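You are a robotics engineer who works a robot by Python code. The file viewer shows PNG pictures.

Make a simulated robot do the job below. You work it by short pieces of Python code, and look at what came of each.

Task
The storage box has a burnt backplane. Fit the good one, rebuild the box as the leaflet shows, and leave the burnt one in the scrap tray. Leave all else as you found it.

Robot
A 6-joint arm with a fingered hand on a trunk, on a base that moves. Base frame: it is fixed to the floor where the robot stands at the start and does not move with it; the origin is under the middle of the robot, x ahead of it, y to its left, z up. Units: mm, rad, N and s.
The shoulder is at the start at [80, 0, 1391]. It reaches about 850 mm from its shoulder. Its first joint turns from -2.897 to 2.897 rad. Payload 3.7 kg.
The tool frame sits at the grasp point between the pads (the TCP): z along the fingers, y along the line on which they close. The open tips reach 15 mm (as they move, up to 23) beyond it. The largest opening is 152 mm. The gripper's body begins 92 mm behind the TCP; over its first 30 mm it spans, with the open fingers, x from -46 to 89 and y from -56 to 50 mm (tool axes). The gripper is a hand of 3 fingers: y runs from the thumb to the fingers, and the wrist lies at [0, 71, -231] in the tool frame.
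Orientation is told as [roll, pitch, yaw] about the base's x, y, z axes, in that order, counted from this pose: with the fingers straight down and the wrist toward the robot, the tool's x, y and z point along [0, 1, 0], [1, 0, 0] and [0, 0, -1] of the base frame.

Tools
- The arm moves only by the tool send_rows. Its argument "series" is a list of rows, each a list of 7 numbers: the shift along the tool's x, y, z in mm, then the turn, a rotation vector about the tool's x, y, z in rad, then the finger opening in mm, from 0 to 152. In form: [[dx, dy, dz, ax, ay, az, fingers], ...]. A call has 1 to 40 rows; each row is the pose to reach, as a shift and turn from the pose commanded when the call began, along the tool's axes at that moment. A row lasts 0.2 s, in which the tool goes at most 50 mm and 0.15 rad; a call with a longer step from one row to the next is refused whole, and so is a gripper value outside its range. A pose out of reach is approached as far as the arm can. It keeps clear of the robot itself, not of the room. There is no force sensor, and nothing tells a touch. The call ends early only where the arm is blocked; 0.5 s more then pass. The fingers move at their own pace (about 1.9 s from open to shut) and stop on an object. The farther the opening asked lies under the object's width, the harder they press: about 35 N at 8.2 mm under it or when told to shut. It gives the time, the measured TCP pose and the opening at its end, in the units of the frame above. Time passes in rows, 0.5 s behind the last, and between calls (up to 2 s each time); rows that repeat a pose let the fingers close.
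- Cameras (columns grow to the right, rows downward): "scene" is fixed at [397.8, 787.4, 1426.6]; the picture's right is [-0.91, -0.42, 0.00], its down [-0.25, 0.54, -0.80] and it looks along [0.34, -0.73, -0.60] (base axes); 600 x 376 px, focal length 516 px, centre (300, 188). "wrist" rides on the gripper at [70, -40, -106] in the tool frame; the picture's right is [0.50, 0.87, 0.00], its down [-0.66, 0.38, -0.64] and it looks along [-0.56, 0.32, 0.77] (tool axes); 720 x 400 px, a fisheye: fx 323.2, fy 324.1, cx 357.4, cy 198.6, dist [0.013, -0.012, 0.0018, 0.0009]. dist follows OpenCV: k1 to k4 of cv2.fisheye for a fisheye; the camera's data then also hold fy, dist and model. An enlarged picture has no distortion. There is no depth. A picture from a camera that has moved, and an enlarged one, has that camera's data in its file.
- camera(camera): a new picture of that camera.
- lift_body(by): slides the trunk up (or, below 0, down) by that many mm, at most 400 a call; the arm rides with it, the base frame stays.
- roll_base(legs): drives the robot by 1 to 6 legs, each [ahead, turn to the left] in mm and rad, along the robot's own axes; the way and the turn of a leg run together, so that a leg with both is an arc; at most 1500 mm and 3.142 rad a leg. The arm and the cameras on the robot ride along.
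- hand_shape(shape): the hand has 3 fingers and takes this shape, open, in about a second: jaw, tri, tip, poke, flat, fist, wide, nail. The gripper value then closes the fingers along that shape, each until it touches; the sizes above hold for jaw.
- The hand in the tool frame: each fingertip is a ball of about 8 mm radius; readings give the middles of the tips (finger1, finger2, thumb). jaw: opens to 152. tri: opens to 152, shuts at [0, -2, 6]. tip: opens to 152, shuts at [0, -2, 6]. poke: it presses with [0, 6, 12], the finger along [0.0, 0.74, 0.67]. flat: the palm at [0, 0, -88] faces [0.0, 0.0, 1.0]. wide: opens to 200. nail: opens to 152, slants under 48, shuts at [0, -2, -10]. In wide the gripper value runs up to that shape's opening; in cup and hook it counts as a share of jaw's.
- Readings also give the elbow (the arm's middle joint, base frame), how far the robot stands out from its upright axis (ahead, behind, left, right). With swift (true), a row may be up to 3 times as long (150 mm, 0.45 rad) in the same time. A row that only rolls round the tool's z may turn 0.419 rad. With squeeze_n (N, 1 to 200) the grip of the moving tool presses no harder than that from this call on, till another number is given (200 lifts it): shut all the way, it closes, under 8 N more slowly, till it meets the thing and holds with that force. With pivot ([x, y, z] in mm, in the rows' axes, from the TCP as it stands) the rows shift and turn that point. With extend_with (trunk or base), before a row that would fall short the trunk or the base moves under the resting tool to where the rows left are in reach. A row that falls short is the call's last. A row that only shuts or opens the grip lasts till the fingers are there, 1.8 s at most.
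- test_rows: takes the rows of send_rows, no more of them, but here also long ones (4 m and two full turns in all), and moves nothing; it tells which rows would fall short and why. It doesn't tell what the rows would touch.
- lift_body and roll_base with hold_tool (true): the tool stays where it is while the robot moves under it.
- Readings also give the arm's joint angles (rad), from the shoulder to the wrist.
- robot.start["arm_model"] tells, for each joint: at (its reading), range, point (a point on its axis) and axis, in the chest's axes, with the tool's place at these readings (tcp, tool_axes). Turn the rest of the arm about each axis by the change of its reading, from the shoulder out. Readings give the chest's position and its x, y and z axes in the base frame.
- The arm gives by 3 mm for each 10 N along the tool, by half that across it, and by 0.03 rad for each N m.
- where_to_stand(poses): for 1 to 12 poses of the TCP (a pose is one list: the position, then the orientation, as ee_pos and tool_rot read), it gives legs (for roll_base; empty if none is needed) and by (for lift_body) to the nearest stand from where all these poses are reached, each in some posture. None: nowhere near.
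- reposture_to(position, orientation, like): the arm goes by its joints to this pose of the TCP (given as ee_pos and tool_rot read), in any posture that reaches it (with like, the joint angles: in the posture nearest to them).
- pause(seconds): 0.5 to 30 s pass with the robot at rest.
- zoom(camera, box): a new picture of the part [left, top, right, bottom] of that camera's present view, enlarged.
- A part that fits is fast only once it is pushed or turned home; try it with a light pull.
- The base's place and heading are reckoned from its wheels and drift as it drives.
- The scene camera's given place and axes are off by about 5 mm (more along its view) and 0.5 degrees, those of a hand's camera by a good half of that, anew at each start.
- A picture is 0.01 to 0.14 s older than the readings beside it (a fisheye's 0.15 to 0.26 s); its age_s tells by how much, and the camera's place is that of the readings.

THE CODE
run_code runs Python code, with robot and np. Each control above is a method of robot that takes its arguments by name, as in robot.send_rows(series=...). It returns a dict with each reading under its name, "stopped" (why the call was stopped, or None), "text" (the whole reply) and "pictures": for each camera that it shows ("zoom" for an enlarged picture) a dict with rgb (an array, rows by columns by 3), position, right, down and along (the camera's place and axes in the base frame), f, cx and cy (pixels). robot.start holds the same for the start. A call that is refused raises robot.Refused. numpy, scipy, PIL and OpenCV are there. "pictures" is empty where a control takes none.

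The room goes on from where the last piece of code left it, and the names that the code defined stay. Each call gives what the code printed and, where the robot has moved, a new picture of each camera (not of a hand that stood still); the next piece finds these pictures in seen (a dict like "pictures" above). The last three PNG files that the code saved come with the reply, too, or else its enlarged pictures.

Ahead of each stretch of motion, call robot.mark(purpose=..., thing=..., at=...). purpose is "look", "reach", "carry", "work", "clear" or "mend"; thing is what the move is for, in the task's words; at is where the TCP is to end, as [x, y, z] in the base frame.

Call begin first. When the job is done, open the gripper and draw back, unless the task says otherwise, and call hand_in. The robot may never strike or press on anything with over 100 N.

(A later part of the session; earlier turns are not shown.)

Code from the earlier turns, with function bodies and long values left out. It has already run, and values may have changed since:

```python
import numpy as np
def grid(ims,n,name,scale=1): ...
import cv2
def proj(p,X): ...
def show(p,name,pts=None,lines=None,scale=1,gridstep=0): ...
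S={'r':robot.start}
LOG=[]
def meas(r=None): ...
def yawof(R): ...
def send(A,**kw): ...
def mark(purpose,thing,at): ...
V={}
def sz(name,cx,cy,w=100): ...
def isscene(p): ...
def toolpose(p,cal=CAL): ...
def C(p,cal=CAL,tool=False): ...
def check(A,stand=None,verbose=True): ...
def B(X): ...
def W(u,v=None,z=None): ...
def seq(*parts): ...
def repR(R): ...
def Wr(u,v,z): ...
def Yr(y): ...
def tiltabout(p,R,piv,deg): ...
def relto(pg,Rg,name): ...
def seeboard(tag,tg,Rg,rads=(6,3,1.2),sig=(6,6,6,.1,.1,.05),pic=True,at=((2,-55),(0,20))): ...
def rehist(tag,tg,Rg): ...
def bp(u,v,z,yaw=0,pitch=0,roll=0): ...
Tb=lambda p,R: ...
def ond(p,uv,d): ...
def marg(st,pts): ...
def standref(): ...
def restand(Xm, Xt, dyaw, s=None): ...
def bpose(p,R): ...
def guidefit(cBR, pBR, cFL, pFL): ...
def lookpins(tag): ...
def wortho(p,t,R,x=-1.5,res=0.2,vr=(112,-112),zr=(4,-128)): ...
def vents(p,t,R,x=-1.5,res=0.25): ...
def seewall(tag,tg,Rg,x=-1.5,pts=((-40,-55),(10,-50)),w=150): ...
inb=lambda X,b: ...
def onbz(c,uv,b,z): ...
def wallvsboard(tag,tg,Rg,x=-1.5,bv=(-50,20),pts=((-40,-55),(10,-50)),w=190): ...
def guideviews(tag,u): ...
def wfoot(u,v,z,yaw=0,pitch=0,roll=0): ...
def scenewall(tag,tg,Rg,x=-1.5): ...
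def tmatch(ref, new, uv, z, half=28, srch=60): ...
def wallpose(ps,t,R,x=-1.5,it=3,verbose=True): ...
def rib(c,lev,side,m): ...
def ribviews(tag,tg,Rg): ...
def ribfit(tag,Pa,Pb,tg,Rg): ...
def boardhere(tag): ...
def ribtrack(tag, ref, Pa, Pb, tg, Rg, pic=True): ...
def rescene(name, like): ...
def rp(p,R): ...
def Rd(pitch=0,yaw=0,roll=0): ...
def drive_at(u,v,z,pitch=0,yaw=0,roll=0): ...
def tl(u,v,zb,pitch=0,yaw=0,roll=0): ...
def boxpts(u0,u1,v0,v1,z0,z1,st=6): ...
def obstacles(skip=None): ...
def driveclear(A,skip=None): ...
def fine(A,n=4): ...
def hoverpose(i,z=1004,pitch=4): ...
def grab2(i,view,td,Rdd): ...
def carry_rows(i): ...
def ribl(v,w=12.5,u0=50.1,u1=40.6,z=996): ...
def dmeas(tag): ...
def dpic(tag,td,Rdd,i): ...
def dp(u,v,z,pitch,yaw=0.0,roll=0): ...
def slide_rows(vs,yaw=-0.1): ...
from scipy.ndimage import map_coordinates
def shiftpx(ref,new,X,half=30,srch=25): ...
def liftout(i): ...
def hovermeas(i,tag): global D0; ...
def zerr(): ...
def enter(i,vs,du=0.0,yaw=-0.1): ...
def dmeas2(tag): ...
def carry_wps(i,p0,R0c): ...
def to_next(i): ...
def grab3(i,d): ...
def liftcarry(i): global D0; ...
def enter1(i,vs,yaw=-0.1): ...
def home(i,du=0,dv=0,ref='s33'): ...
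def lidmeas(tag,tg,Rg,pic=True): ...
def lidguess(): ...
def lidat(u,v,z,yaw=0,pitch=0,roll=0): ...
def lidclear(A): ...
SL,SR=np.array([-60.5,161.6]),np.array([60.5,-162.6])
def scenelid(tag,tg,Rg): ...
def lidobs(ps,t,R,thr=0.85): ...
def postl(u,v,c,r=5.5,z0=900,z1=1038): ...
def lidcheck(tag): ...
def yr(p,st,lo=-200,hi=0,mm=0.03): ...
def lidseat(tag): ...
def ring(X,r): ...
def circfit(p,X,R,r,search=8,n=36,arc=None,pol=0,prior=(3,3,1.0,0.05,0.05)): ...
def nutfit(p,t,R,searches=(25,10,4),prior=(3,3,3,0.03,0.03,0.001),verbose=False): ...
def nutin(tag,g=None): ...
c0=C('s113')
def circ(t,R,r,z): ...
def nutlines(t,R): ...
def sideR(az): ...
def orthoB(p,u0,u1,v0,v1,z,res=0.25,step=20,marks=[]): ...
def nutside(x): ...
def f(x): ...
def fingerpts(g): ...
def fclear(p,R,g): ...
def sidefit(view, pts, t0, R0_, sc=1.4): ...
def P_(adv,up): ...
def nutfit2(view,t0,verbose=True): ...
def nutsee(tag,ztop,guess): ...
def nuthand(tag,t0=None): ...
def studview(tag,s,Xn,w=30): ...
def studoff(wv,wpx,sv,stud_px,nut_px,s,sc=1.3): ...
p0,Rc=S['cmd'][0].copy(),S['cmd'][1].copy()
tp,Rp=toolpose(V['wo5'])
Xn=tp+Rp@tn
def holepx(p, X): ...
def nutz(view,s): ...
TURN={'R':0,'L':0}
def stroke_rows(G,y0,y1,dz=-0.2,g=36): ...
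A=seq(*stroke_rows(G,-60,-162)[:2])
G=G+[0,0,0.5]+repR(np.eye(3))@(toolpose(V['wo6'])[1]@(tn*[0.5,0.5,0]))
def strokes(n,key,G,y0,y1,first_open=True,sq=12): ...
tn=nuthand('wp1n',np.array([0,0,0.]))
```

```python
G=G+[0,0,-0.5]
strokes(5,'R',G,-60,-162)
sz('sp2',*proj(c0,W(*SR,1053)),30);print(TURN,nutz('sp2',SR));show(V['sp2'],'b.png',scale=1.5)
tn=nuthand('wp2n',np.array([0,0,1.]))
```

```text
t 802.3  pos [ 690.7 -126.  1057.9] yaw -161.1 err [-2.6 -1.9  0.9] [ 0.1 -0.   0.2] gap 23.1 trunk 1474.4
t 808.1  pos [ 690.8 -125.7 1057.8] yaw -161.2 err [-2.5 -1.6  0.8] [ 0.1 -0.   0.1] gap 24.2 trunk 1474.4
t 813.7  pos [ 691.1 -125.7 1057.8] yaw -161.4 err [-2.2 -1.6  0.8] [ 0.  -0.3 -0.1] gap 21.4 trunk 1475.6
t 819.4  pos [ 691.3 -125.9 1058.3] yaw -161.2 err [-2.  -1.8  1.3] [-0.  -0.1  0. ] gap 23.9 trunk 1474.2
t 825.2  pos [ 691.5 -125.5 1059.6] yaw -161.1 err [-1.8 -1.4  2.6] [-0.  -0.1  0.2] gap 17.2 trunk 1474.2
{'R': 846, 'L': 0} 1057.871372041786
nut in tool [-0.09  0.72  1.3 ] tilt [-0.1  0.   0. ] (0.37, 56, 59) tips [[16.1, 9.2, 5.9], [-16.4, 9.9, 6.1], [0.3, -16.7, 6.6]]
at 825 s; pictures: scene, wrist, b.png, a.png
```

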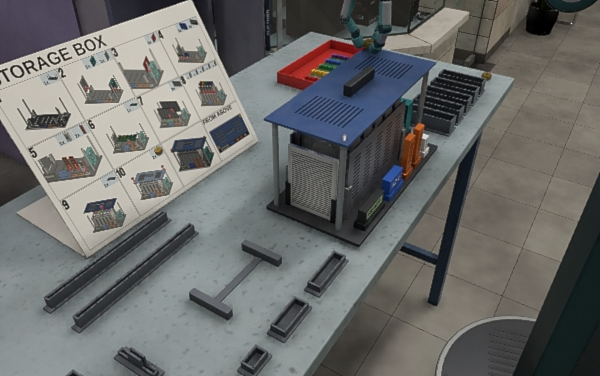

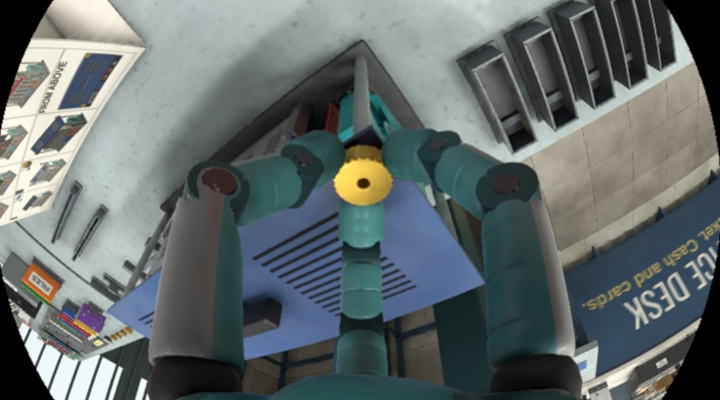

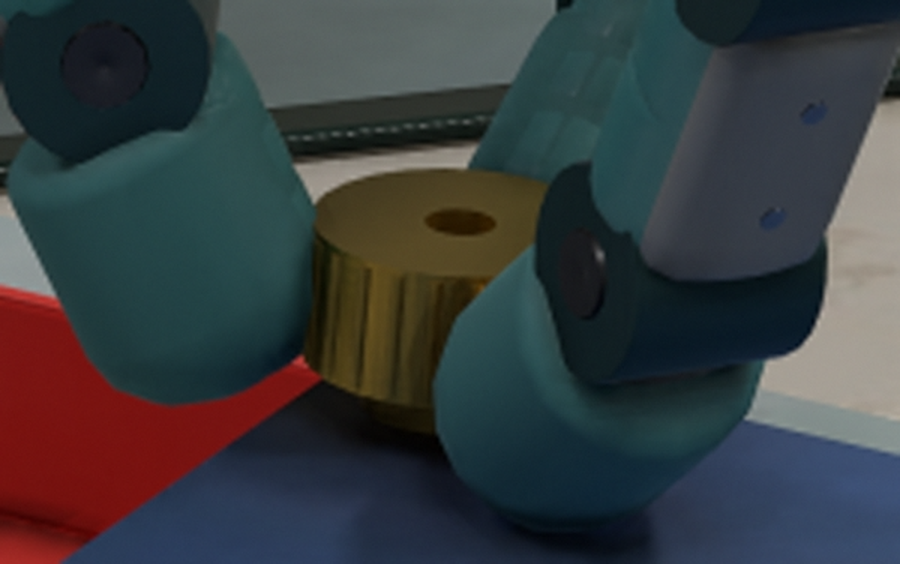

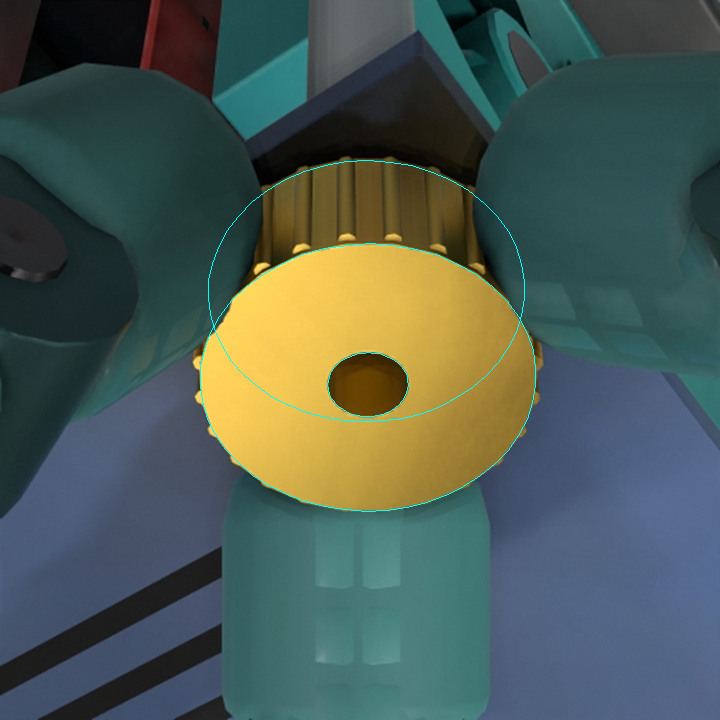

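```python
G=G+[0,0,-0.7]
strokes(5,'R',G,-60,-162)
sz('sp3',*proj(c0,W(*SR,1053)),30);print(TURN,nutz('sp3',SR));show(V['sp3'],'b.png',scale=1.5)
tn=nuthand('wp3n',np.array([0,0,1.]))
```

```text
t 830.7  pos [ 691.8 -126.4 1058.1] yaw -161.1 err [-1.5 -2.3  1.8] [ 0.1 -0.1  0.2] gap 22.3 trunk 1474.0
t 836.3  pos [ 691.4 -126.7 1058.8] yaw -161.3 err [-1.9 -2.6  2.5] [-0.1 -0.2 -0.1] gap 20.0 trunk 1475.4
t 841.8  pos [ 691. -127. 1059.] yaw -161.3 err [-2.3 -2.9  2.7] [ 0.3  0.1 -0. ] gap 23.6 trunk 1475.4
t 847.2  pos [ 691.5 -126.7 1057.7] yaw -161.3 err [-1.8 -2.6  1.4] [ 0.2  0.1 -0. ] gap 21.4 trunk 1475.4
t 852.7  pos [ 691.1 -126.7 1057.9] yaw -161.2 err [-2.2 -2.6  1.6] [0. 0. 0.] gap 22.8 trunk 1474.9
{'R': 1356, 'L': 0} 1056.8800333512636
nut in tool [-0.59  0.46  1.25] tilt [ 0.  -0.1  0. ] (0.35, 54, 58) tips [[16.3, 10.1, 5.5], [-15.4, 9.4, 5.7], [-0.3, -18.0, 4.5]]
at 853 s; pictures: scene, wrist, b.png, a.png
```

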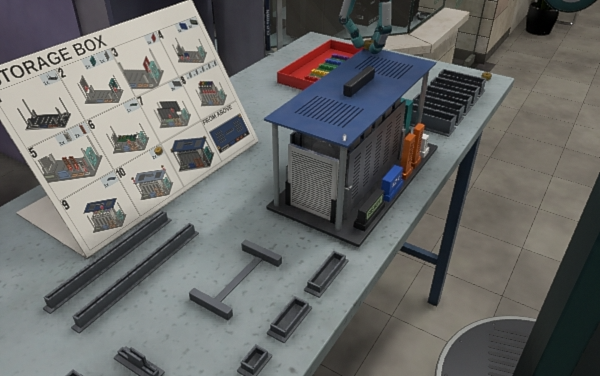

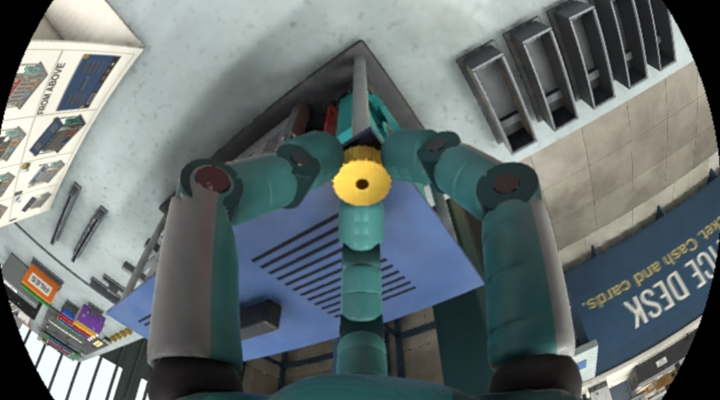

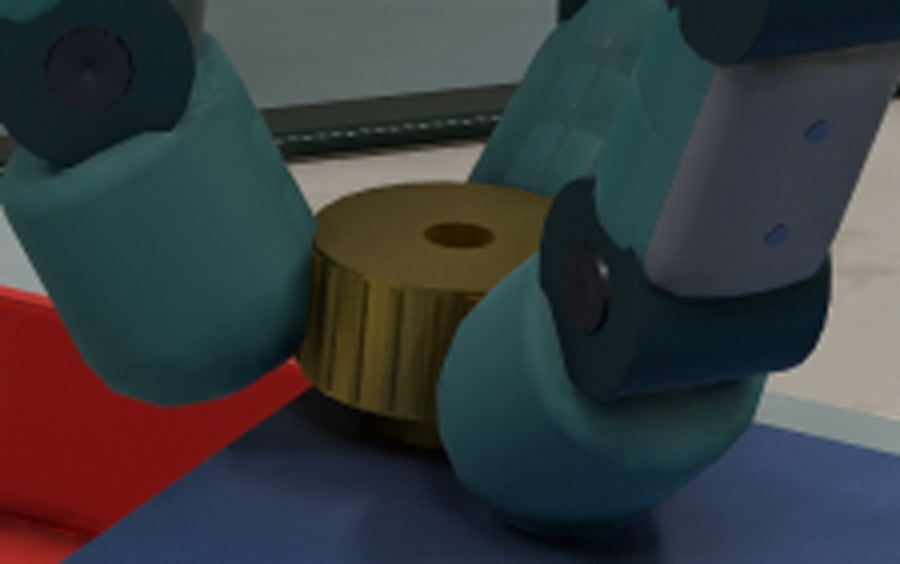

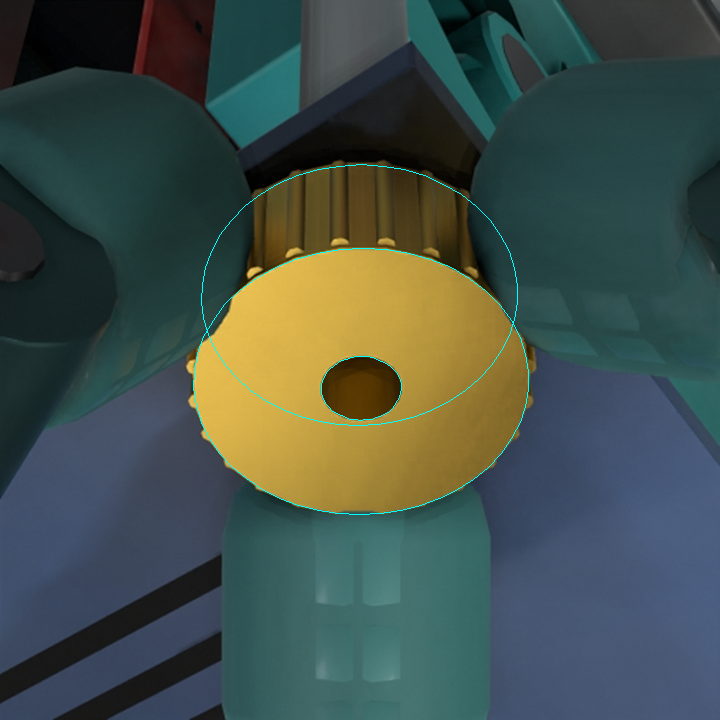

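```python
def phase(view,t):
    p=C(view,tool=True);g=p['rgb'].astype(np.float32).sum(2);a=np.radians(np.arange(-30-30,-30+30,0.25));out=[]
    for r,z in ((12.45,0.25),(12.3,2.5)):
        uv=proj(p,t+np.c_[r*np.cos(a),r*np.sin(a),np.full(len(a),z)])-0.5;s_=map_coordinates(g,[uv[:,1],uv[:,0]],order=1);s_=s_-np.polyval(np.polyfit(a,s_,2),a)
        c_=(s_*np.exp(1j*24*a)).mean();out.append((round(np.degrees(np.angle(c_))/24%15,1),round(abs(c_),1)))
    return out
def look(tag):
    global tn
    tn=nuthand(tag,tn);ph=phase(tag,tn);sz('s'+tag,*proj(c0,W(*SS,1053)),30);print('   phase',ph,'yaw',round(yawof(meas()[1]),1));return ph
SS=SR
print(phase('wp3n',tn))
P_=stroke_rows(G,-60,-162,dz=0)
send(seq(*P_[:3],('g',10)),squeeze_n=26);look('wq1')
send(seq(('m',[(G,Yr(-162),10)],dict(w=0.25))));TURN['R']+=102;look('wq2');print(nutz('swq2',SR))
grid([V['wq1'],V['wq2']],2,'b.png')
```

```text
[(np.float64(7.3), np.float64(61.5)), (np.float64(4.2), np.float64(6.1))]
t 856.8  pos [ 690.9 -125.9 1057.3] yaw -59.3 err [-2.4 -1.8  1. ] [ 0.  -0.1 -0. ] gap 22.8 trunk 1474.9
nut in tool [-0.23  0.37  1.28] tilt [ 0.1 -0.  -0. ] (0.45, 49, 57) tips [[15.5, 9.4, 5.2], [-14.7, 8.8, 5.1], [-0.1, -16.6, 5.4]]
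   phase [(np.float64(7.6), np.float64(2.9)), (np.float64(10.3), np.float64(5.3))] yaw -59.3
t 859.3  pos [ 691.3 -125.7 1057.3] yaw -161.0 err [-2.  -1.6  1. ] [-0.1 -0.3  0.3] gap 22.7 trunk 1474.9
nut in tool [-0.25  0.48  1.49] tilt [-0.2  0.1  0. ] (0.36, 55, 59) tips [[15.5, 9.4, 5.2], [-14.7, 8.8, 5.1], [-0.1, -16.6, 5.4]]
   phase [(np.float64(7.7), np.float64(73.0)), (np.float64(5.8), np.float64(6.7))] yaw -161.0
1056.6631780127118
at 859 s; pictures: scene, wrist, a.png, b.png
```

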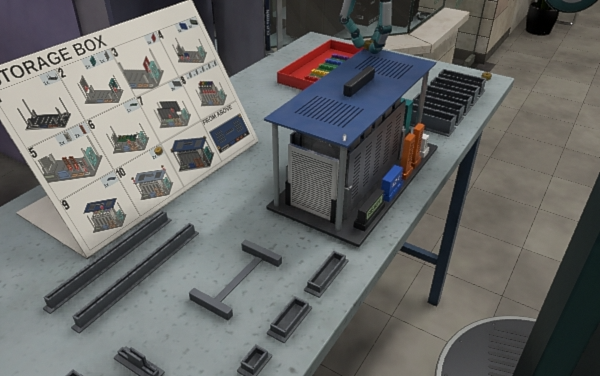

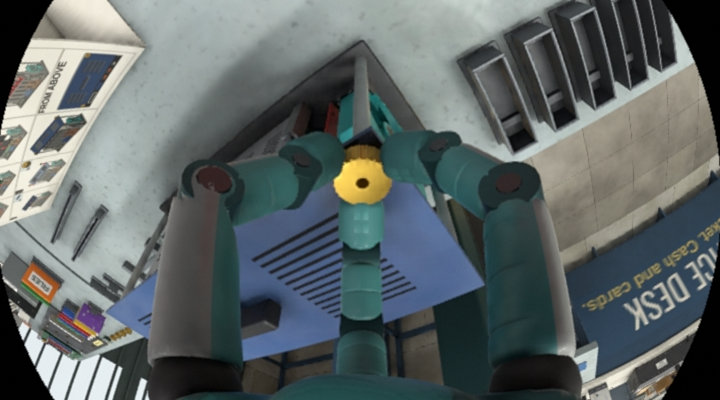

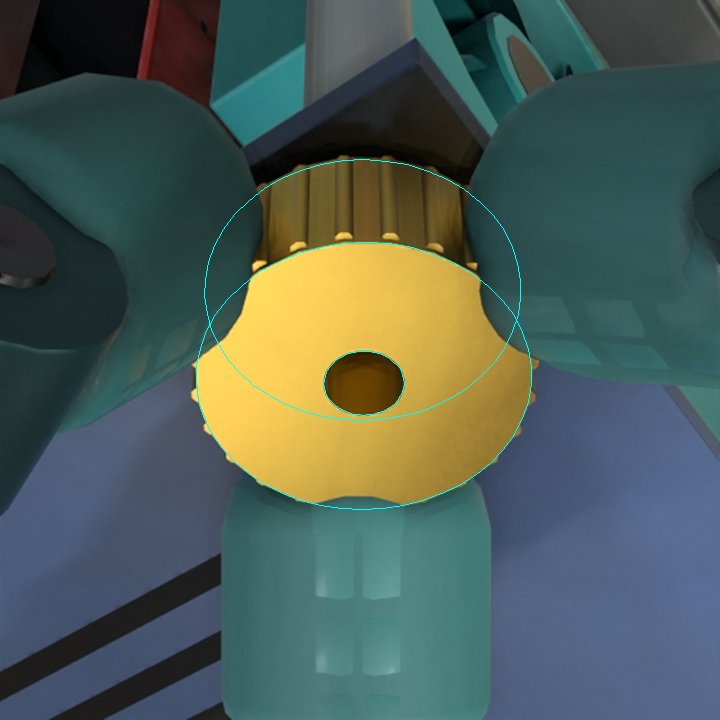

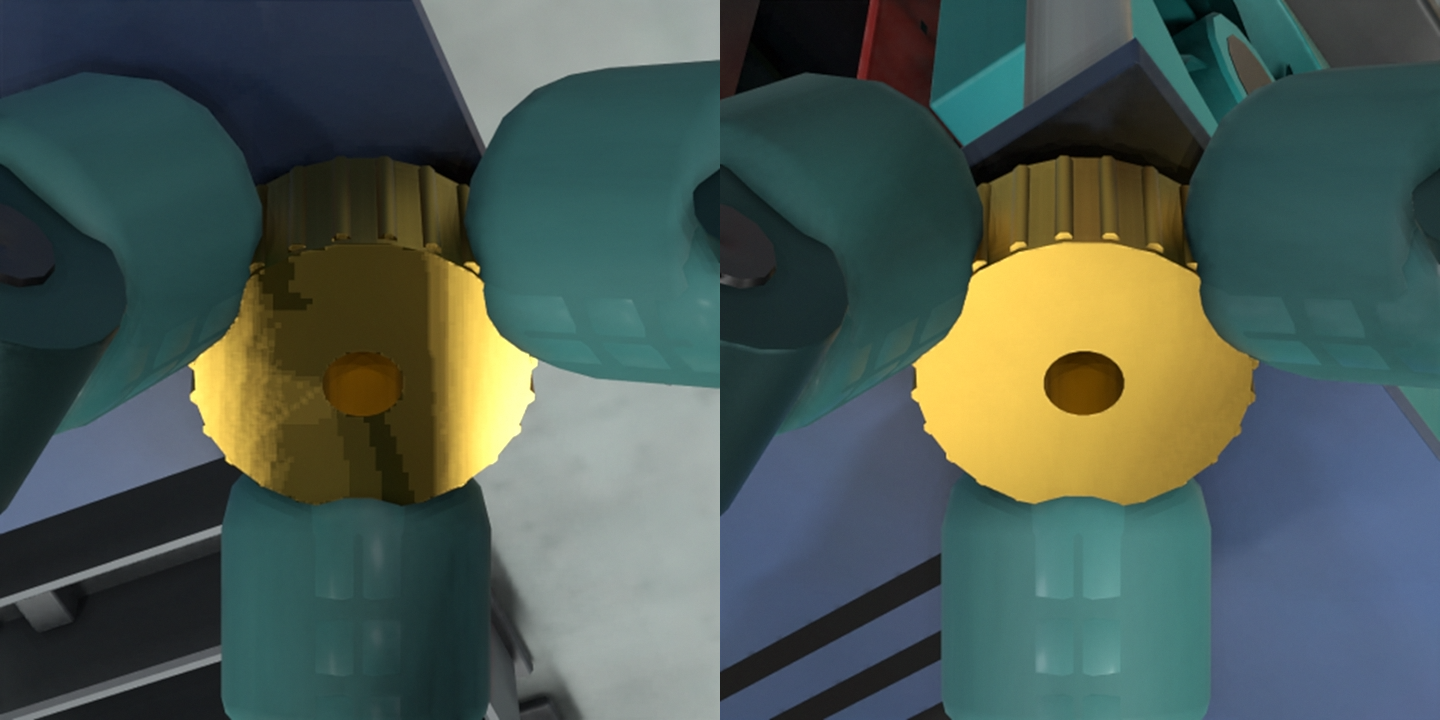

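```python
send(seq(('g',36),('m',[(G,Yr(-75),36)],dict(w=0.4)),('g',10),('g',10)),squeeze_n=28);ph0=look('wq3')
ims=[V['wq3']]
for k,y in enumerate((-97,-119,-141)):
    send([(G,Yr(y+6),10),(G,Yr(y+0.3),10),(G,Yr(y),10)]);TURN['R']+=22;ph=look('wq4%d'%k);ims.append(V['wq4%d'%k])
    dph=(ph[0][0]-ph0[0][0]+7.5)%15-7.5
    if abs(dph)>2.5: print('slip',dph);break
grid([i['rgb'][140:420,170:560] for i in ims],2,'b.png',2)
```

```text
t 862.6  pos [ 691.5 -125.7 1057.4] yaw -74.4 err [-1.8 -1.6  1.1] [ 0.   0.1 -0.1] gap 22.3 trunk 1474.8
nut in tool [-0.79  0.44  1.01] tilt [-0.3  0.2 -0. ] (0.31, 56, 60) tips [[15.1, 7.7, 4.9], [-14.7, 8.8, 5.1], [-0.1, -16.6, 5.4]]
   phase [(np.float64(7.3), np.float64(115.3)), (np.float64(10.4), np.float64(6.7))] yaw -74.4
t 863.8  pos [ 691.7 -125.8 1057.6] yaw -96.1 err [-1.6 -1.7  1.3] [0.1 0.2 0.2] gap 22.4 trunk 1474.9
nut in tool [-0.8   0.56  1.01] tilt [-0.2  0.3  0. ] (0.33, 55, 59) tips [[15.1, 7.7, 4.9], [-14.7, 8.8, 5.1], [-0.1, -16.6, 5.4]]
   phase [(np.float64(8.1), np.float64(67.1)), (np.float64(11.6), np.float64(6.6))] yaw -96.1
t 865.3  pos [ 691.6 -126.1 1057.8] yaw -118.1 err [-1.7 -2.   1.5] [ 0.2 -0.1  0.1] gap 22.3 trunk 1475.0
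nut in tool [-0.82  0.52  1.19] tilt [-0.   0.1  0. ] (0.43, 55, 60) tips [[15.1, 7.7, 4.9], [-14.7, 8.8, 5.1], [-0.1, -16.6, 5.4]]
   phase [(np.float64(8.0), np.float64(28.2)), (np.float64(10.2), np.float64(4.7))] yaw -118.1
t 866.3  pos [ 691.6 -126.2 1057.7] yaw -140.0 err [-1.7 -2.1  1.4] [-0.1 -0.1  0.2] gap 22.3 trunk 1475.1
nut in tool [-0.81  0.41  1.25] tilt [-0.1  0.3  0. ] (0.37, 55, 59) tips [[15.1, 7.7, 4.9], [-14.7, 8.8, 5.1], [-0.1, -16.6, 5.4]]
   phase [(np.float64(7.5), np.float64(43.3)), (np.float64(8.1), np.float64(3.8))] yaw -140.0
at 866 s; pictures: scene, wrist, a.png, b.png
```

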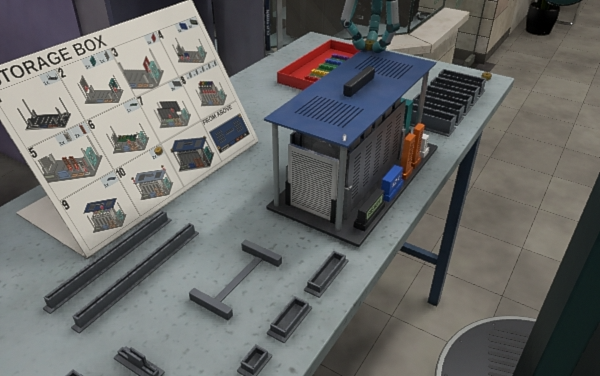

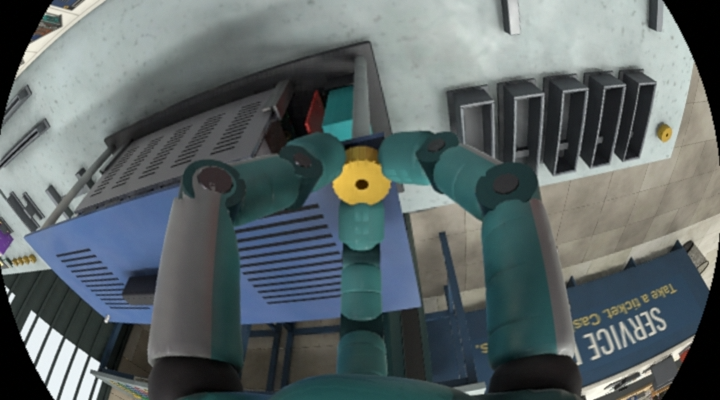

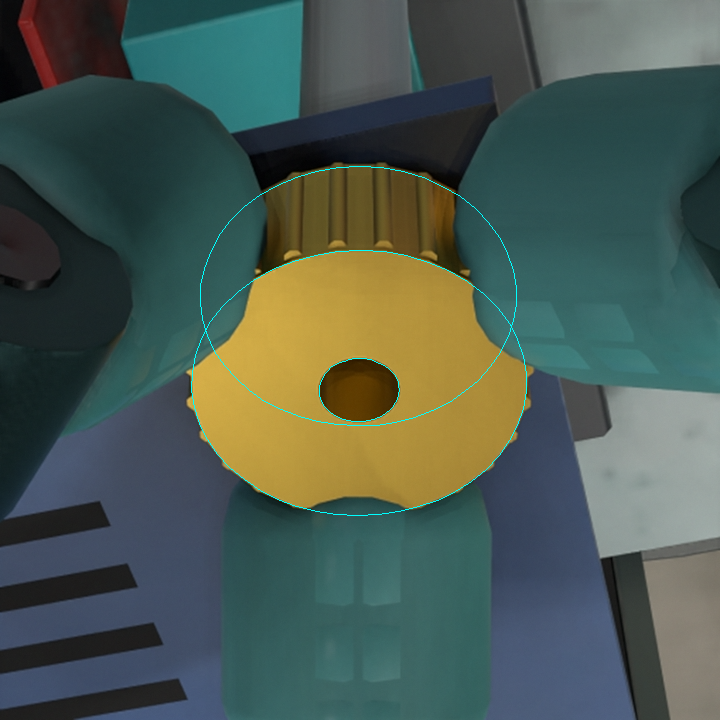

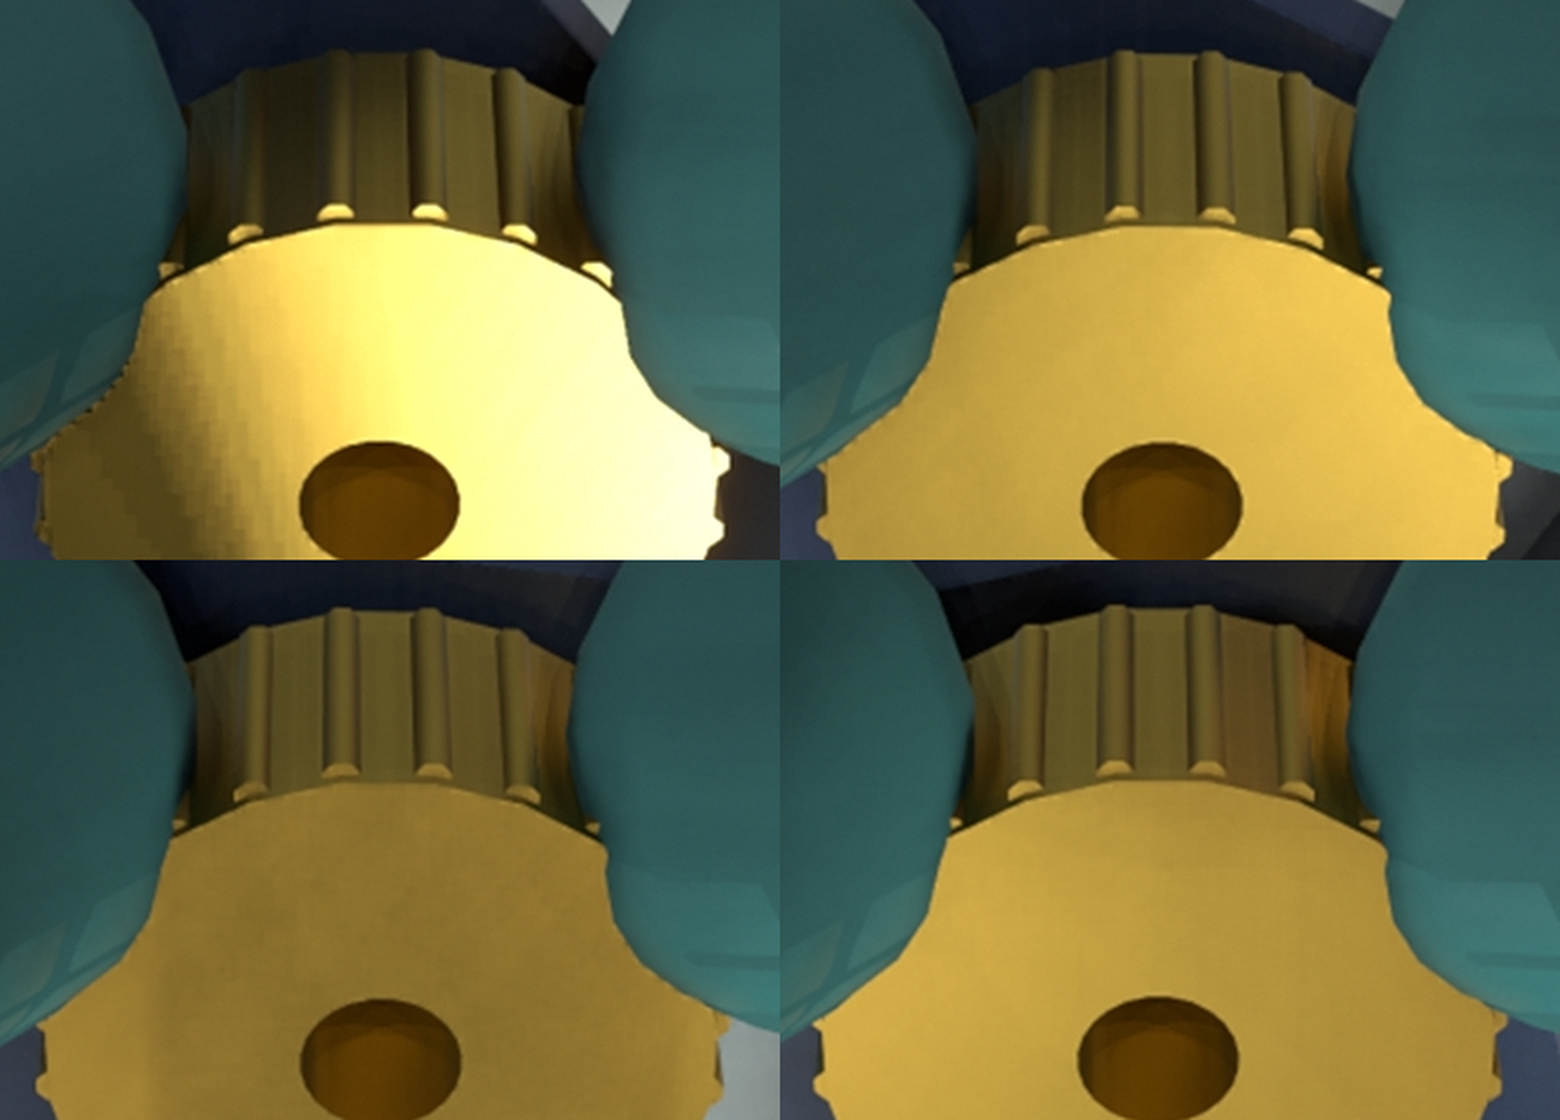

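```python
print([(k,round(nutz(k,SR),2)) for k in ('s14','s15','s16','so5','sp1','sp2','sp3','swq2','swq41','swq42')],TURN)
grid([rescene('s14','swq42'),V['swq42']['rgb'],rescene('s15','swq42'),V['swq41']['rgb']],2,'a.png',1.3)
```

```text
[('s14', np.float64(1056.57)), ('s15', np.float64(1056.5)), ('s16', np.float64(1056.9)), ('so5', np.float64(1059.79)), ('sp1', np.float64(1058.96)), ('sp2', np.float64(1057.87)), ('sp3', np.float64(1056.88)), ('swq2', np.float64(1056.66)), ('swq41', np.float64(1056.48)), ('swq42', np.float64(1056.51))] {'R': 1524, 'L': 0}
at 866 s; pictures: a.png
```

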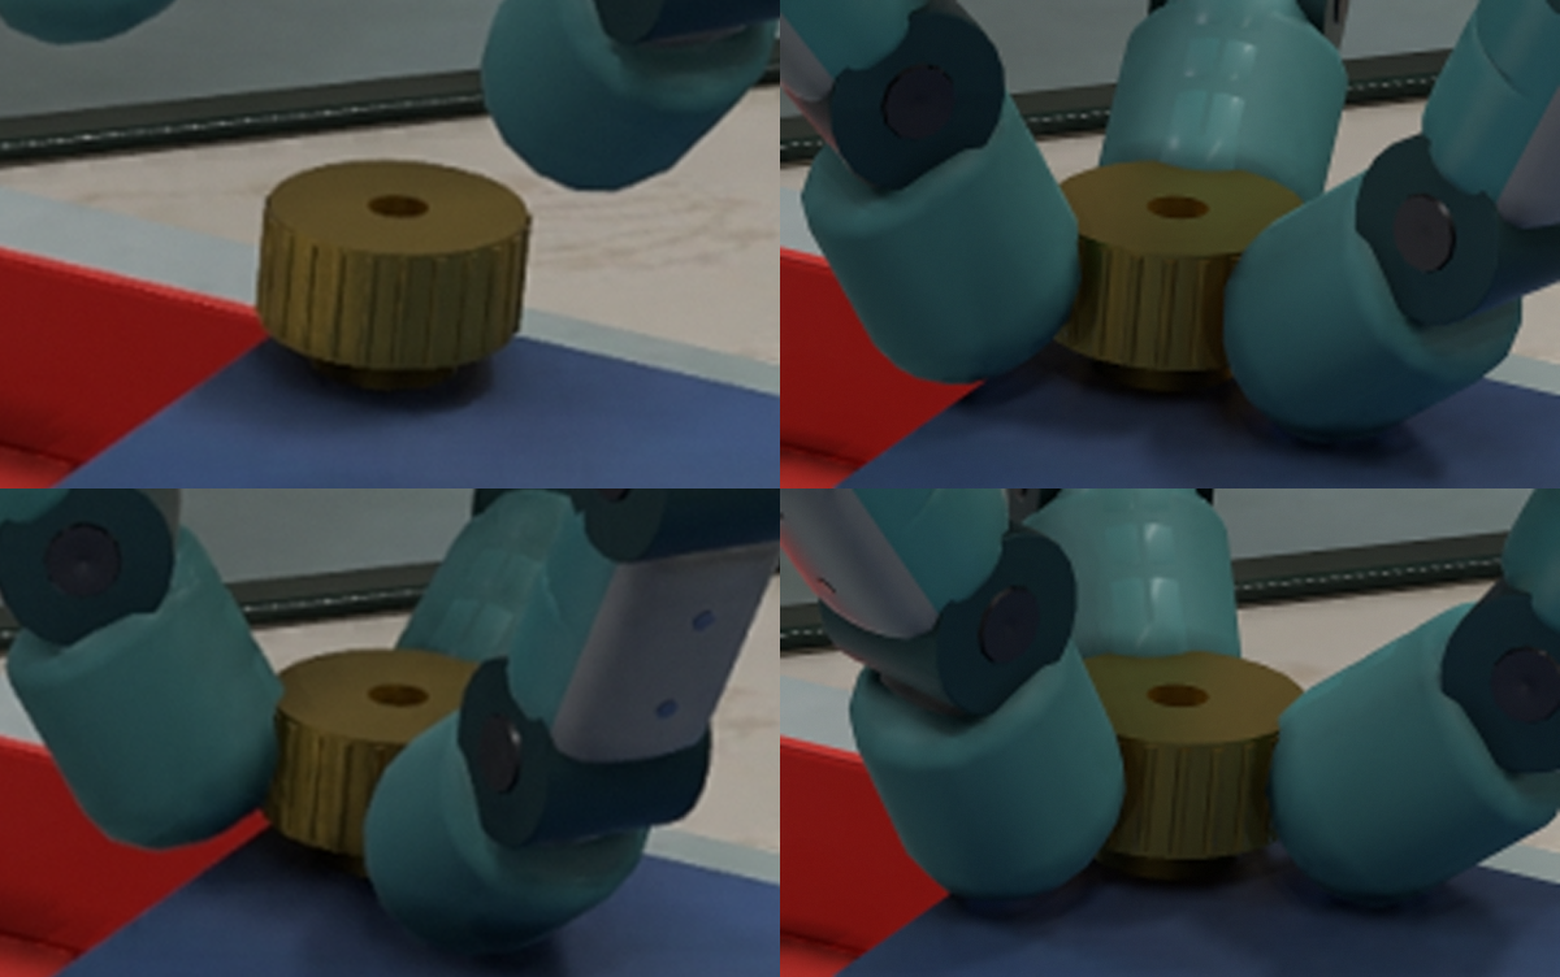

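```python
y=-162
send([(G,Yr(y+6),10),(G,Yr(y+0.3),10),(G,Yr(y),10)]);TURN['R']+=21;ph=look('wq5')
grid([V[i]['rgb'][140:420,170:560] for i in ('wq42','wq5')],2,'b.png',2);print(nutz('swq5',SR))
```

```text
t 867.4  pos [ 691.5 -126.7 1057.9] yaw -160.9 err [-1.8 -2.6  1.6] [0.2 0.1 0.3] gap 22.3 trunk 1475.5
nut in tool [-0.77  0.49  1.17] tilt [ 0.1  0.3 -0. ] (0.34, 55, 60) tips [[15.1, 7.7, 4.9], [-14.7, 8.8, 5.1], [-0.1, -16.6, 5.4]]
   phase [(np.float64(6.9), np.float64(65.4)), (np.float64(5.6), np.float64(6.4))] yaw -160.9
1056.5082813423178
at 867 s; pictures: scene, wrist, a.png, b.png
```

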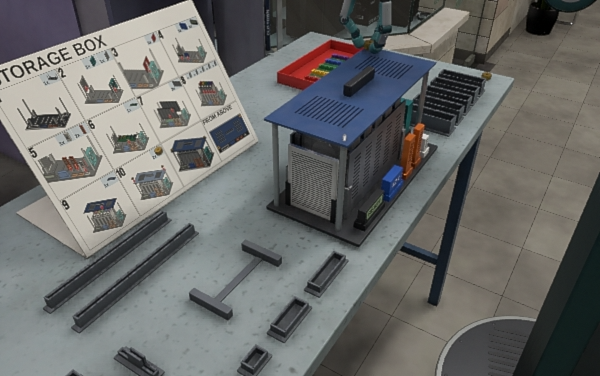

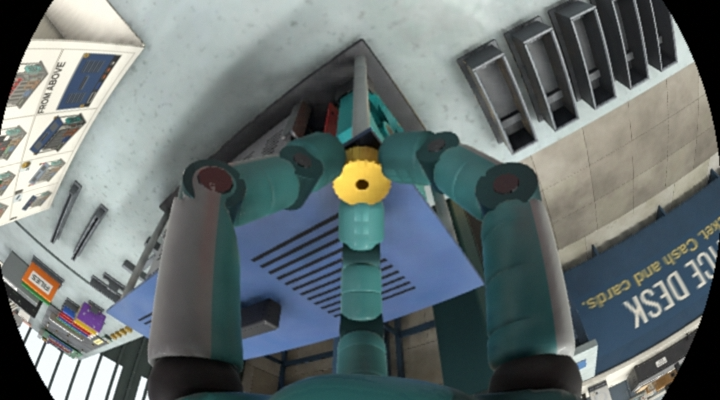

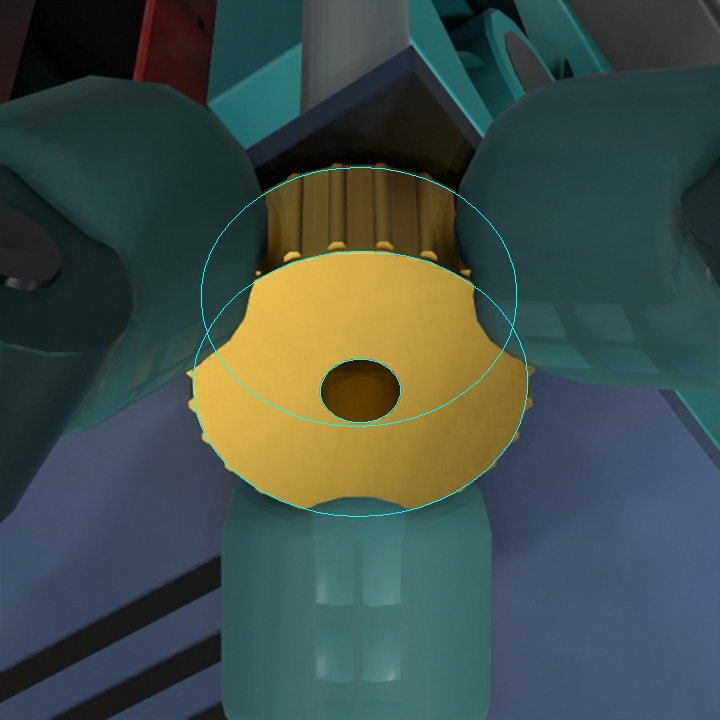

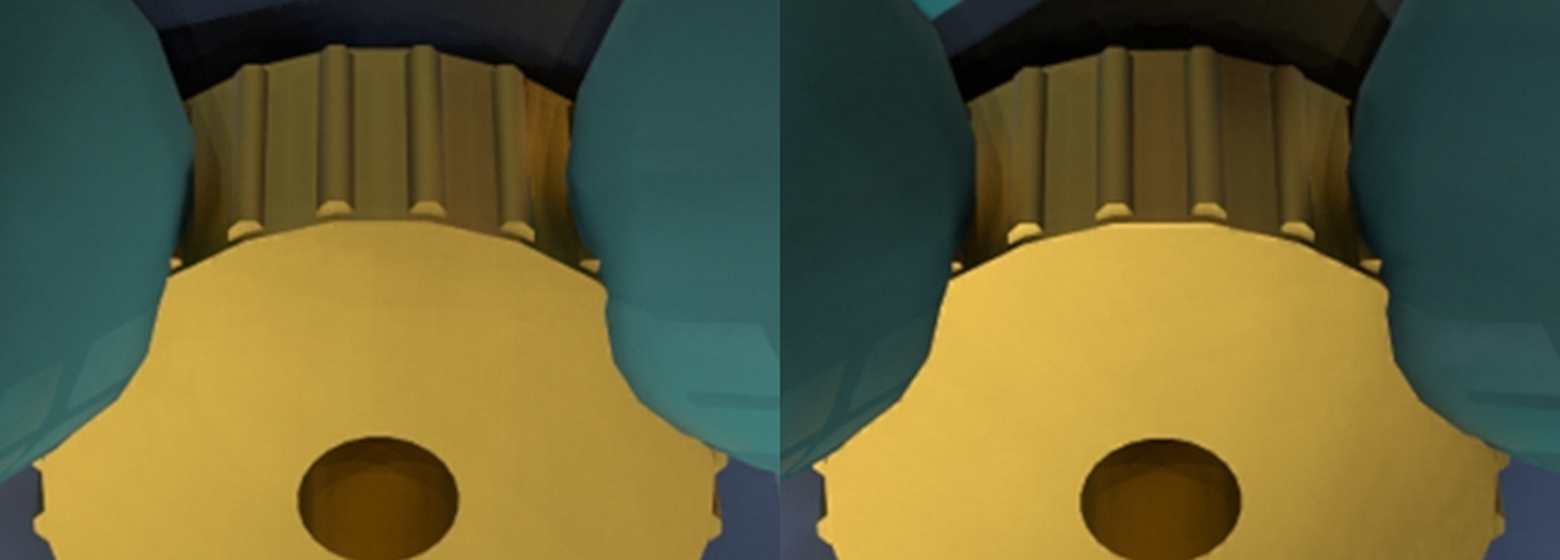

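```python
import inspect
print([k for k in V if k.startswith('wq')])
ims=[V[k]['rgb'] for k in ['wq40','wq41','wq42','wq5']]
grid(ims,2,'a.png',1.0)
ims=[V[k]['rgb'] for k in ['swq40','swq41','swq42','swq5']]
grid(ims,2,'b.png',1.0)
for e in LOG[-12:]: print(e[0],e[1],round(yawof(e[2]),2),round(yawof(e[4]),2),np.round(e[5],3))
```

```text
['wq5', 'wq5z', 'wq4', 'wq3', 'wq3b', 'wq3c', 'wq3da', 'wq3db', 'wq2', 'wq2da', 'wq2db', 'wq1', 'wq1da', 'wq1db', 'wq40', 'wq41', 'wq42']
830.7 [ 691.8 -126.4 1058.1] -161.12 -161.28 [-1.48  0.56  0.    1.48  0.16 -1.35  2.92]
836.3 [ 691.4 -126.7 1058.8] -161.34 -161.28 [-1.48  0.56  0.    1.48  0.15 -1.35  2.93]
841.8 [ 691. -127. 1059.] -161.29 -161.28 [-1.48  0.56  0.    1.47  0.16 -1.35  2.93]
847.2 [ 691.5 -126.7 1057.7] -161.29 -161.28 [-1.48  0.56  0.    1.47  0.15 -1.35  2.93]
852.7 [ 691.1 -126.7 1057.9] -161.23 -161.28 [-1.48  0.56  0.    1.48  0.15 -1.35  2.93]
856.8 [ 690.9 -125.9 1057.3] -59.3 -59.28 [-1.4   0.94  0.    0.71  0.65 -1.96  1.2 ]
859.3 [ 691.3 -125.7 1057.3] -161.0 -161.28 [-1.48  0.55  0.    1.48  0.15 -1.35  2.92]
862.6 [ 691.5 -125.7 1057.4] -74.37 -74.28 [-1.39  0.85  0.    0.89  0.71 -1.88  1.47]
863.8 [ 691.7 -125.8 1057.6] -96.09 -96.28 [-1.38  0.74  0.    1.11  0.71 -1.73  1.83]
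865.3 [ 691.6 -126.1 1057.8] -118.14 -118.28 [-1.4   0.65  0.    1.3   0.6  -1.57  2.18]
866.3 [ 691.6 -126.2 1057.7] -140.03 -140.28 [-1.43  0.59  0.    1.42  0.41 -1.43  2.55]
867.4 [ 691.5 -126.7 1057.9] -160.94 -161.28 [-1.48  0.56  0.    1.48  0.16 -1.35  2.92]
at 867 s; pictures: a.png, b.png
```

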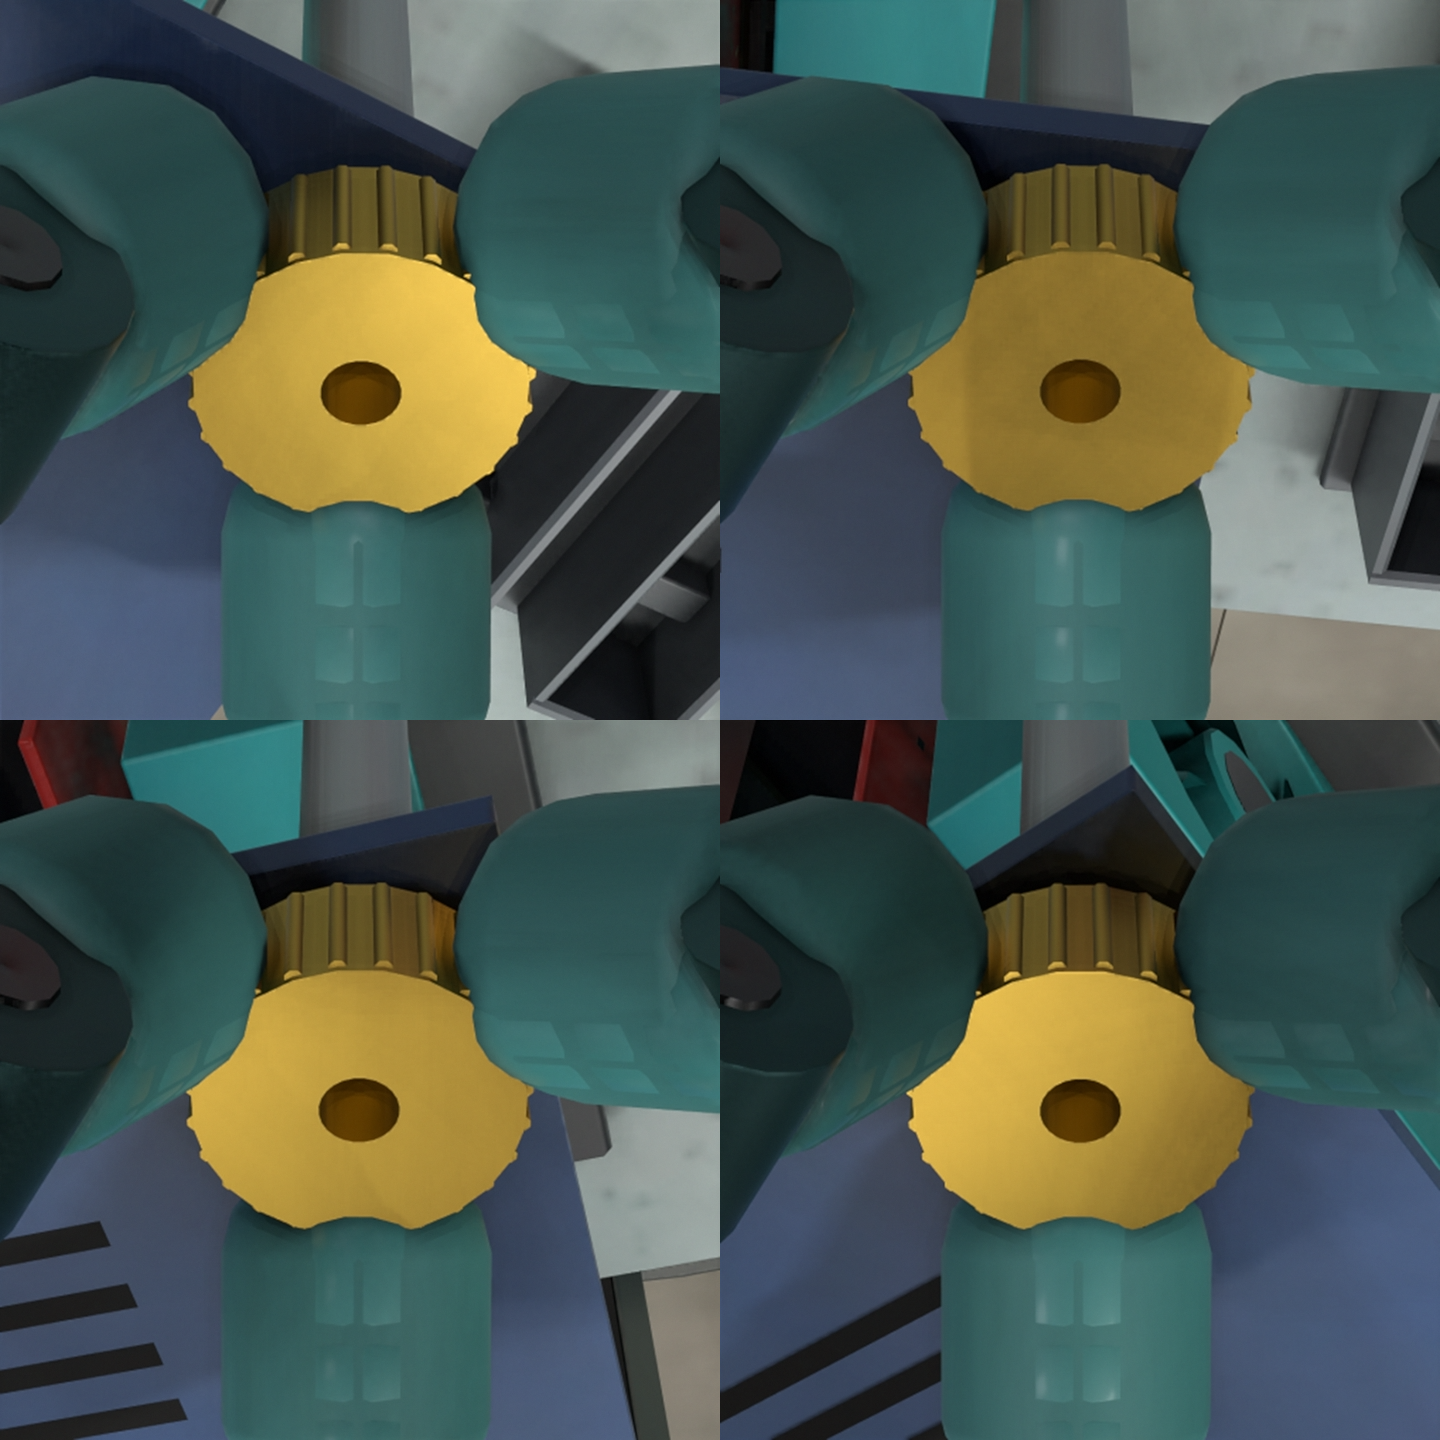

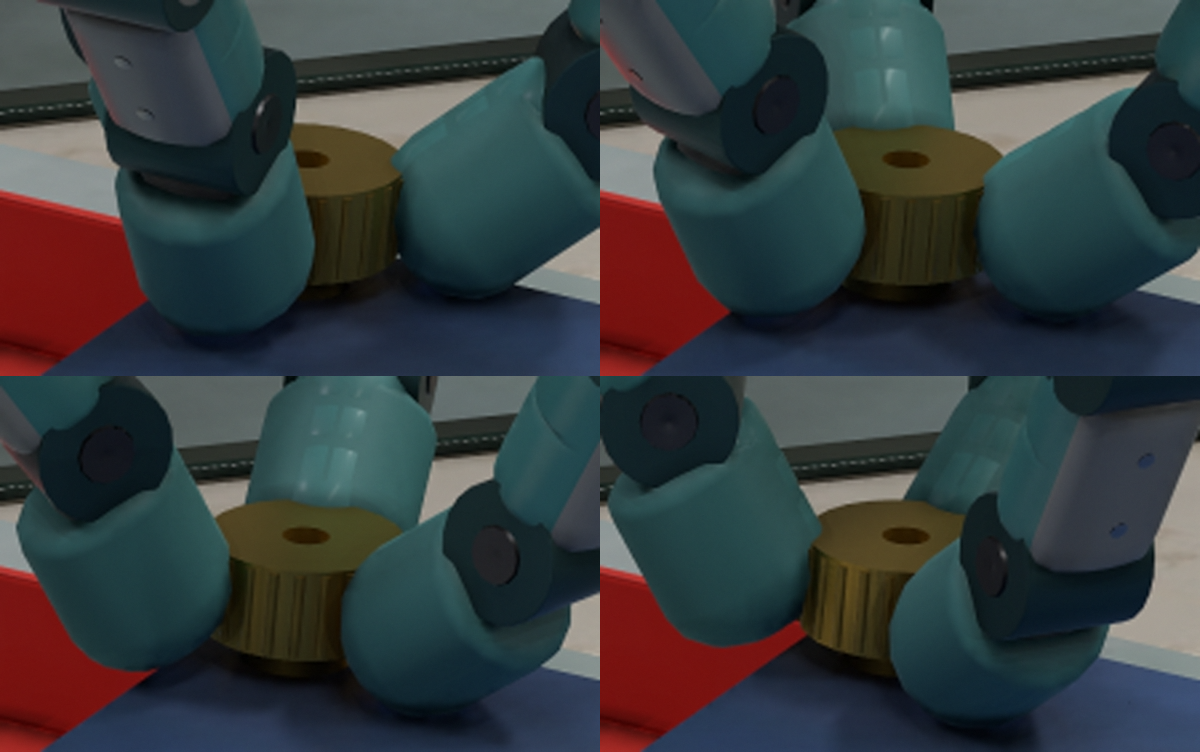

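```python
mark('work','right thumb nut',G)
r=send(seq(('g',36),('m',[(G,Yr(-64),36)],dict(w=0.4)),('g',10),('m',[(G,Yr(-101.5),10)],dict(w=0.3)),('m',[(G+[0,0,0.02],Yr(-101.5),10)])),squeeze_n=28)
ph=look('wr1');print(nutz('swr1',SR))
```

```text
t 872.1  pos [ 691.1 -125.6 1059.3] yaw -100.4 err [-2.2 -1.5  3. ] [ 0.3 -0.1  0.4] gap 23.6 trunk 1475.5
nut in tool [0.1  0.37 2.4 ] tilt [-0.3  0.   0. ] (0.36, 54, 58) tips [[15.1, 9.2, 5.6], [-13.6, 7.4, 4.4], [-0.1, -16.6, 5.4]]
   phase [(np.float64(10.1), np.float64(44.1)), (np.float64(14.4), np.float64(5.3))] yaw -100.4
1056.415343340081
at 872 s; pictures: scene, wrist, a.png
```

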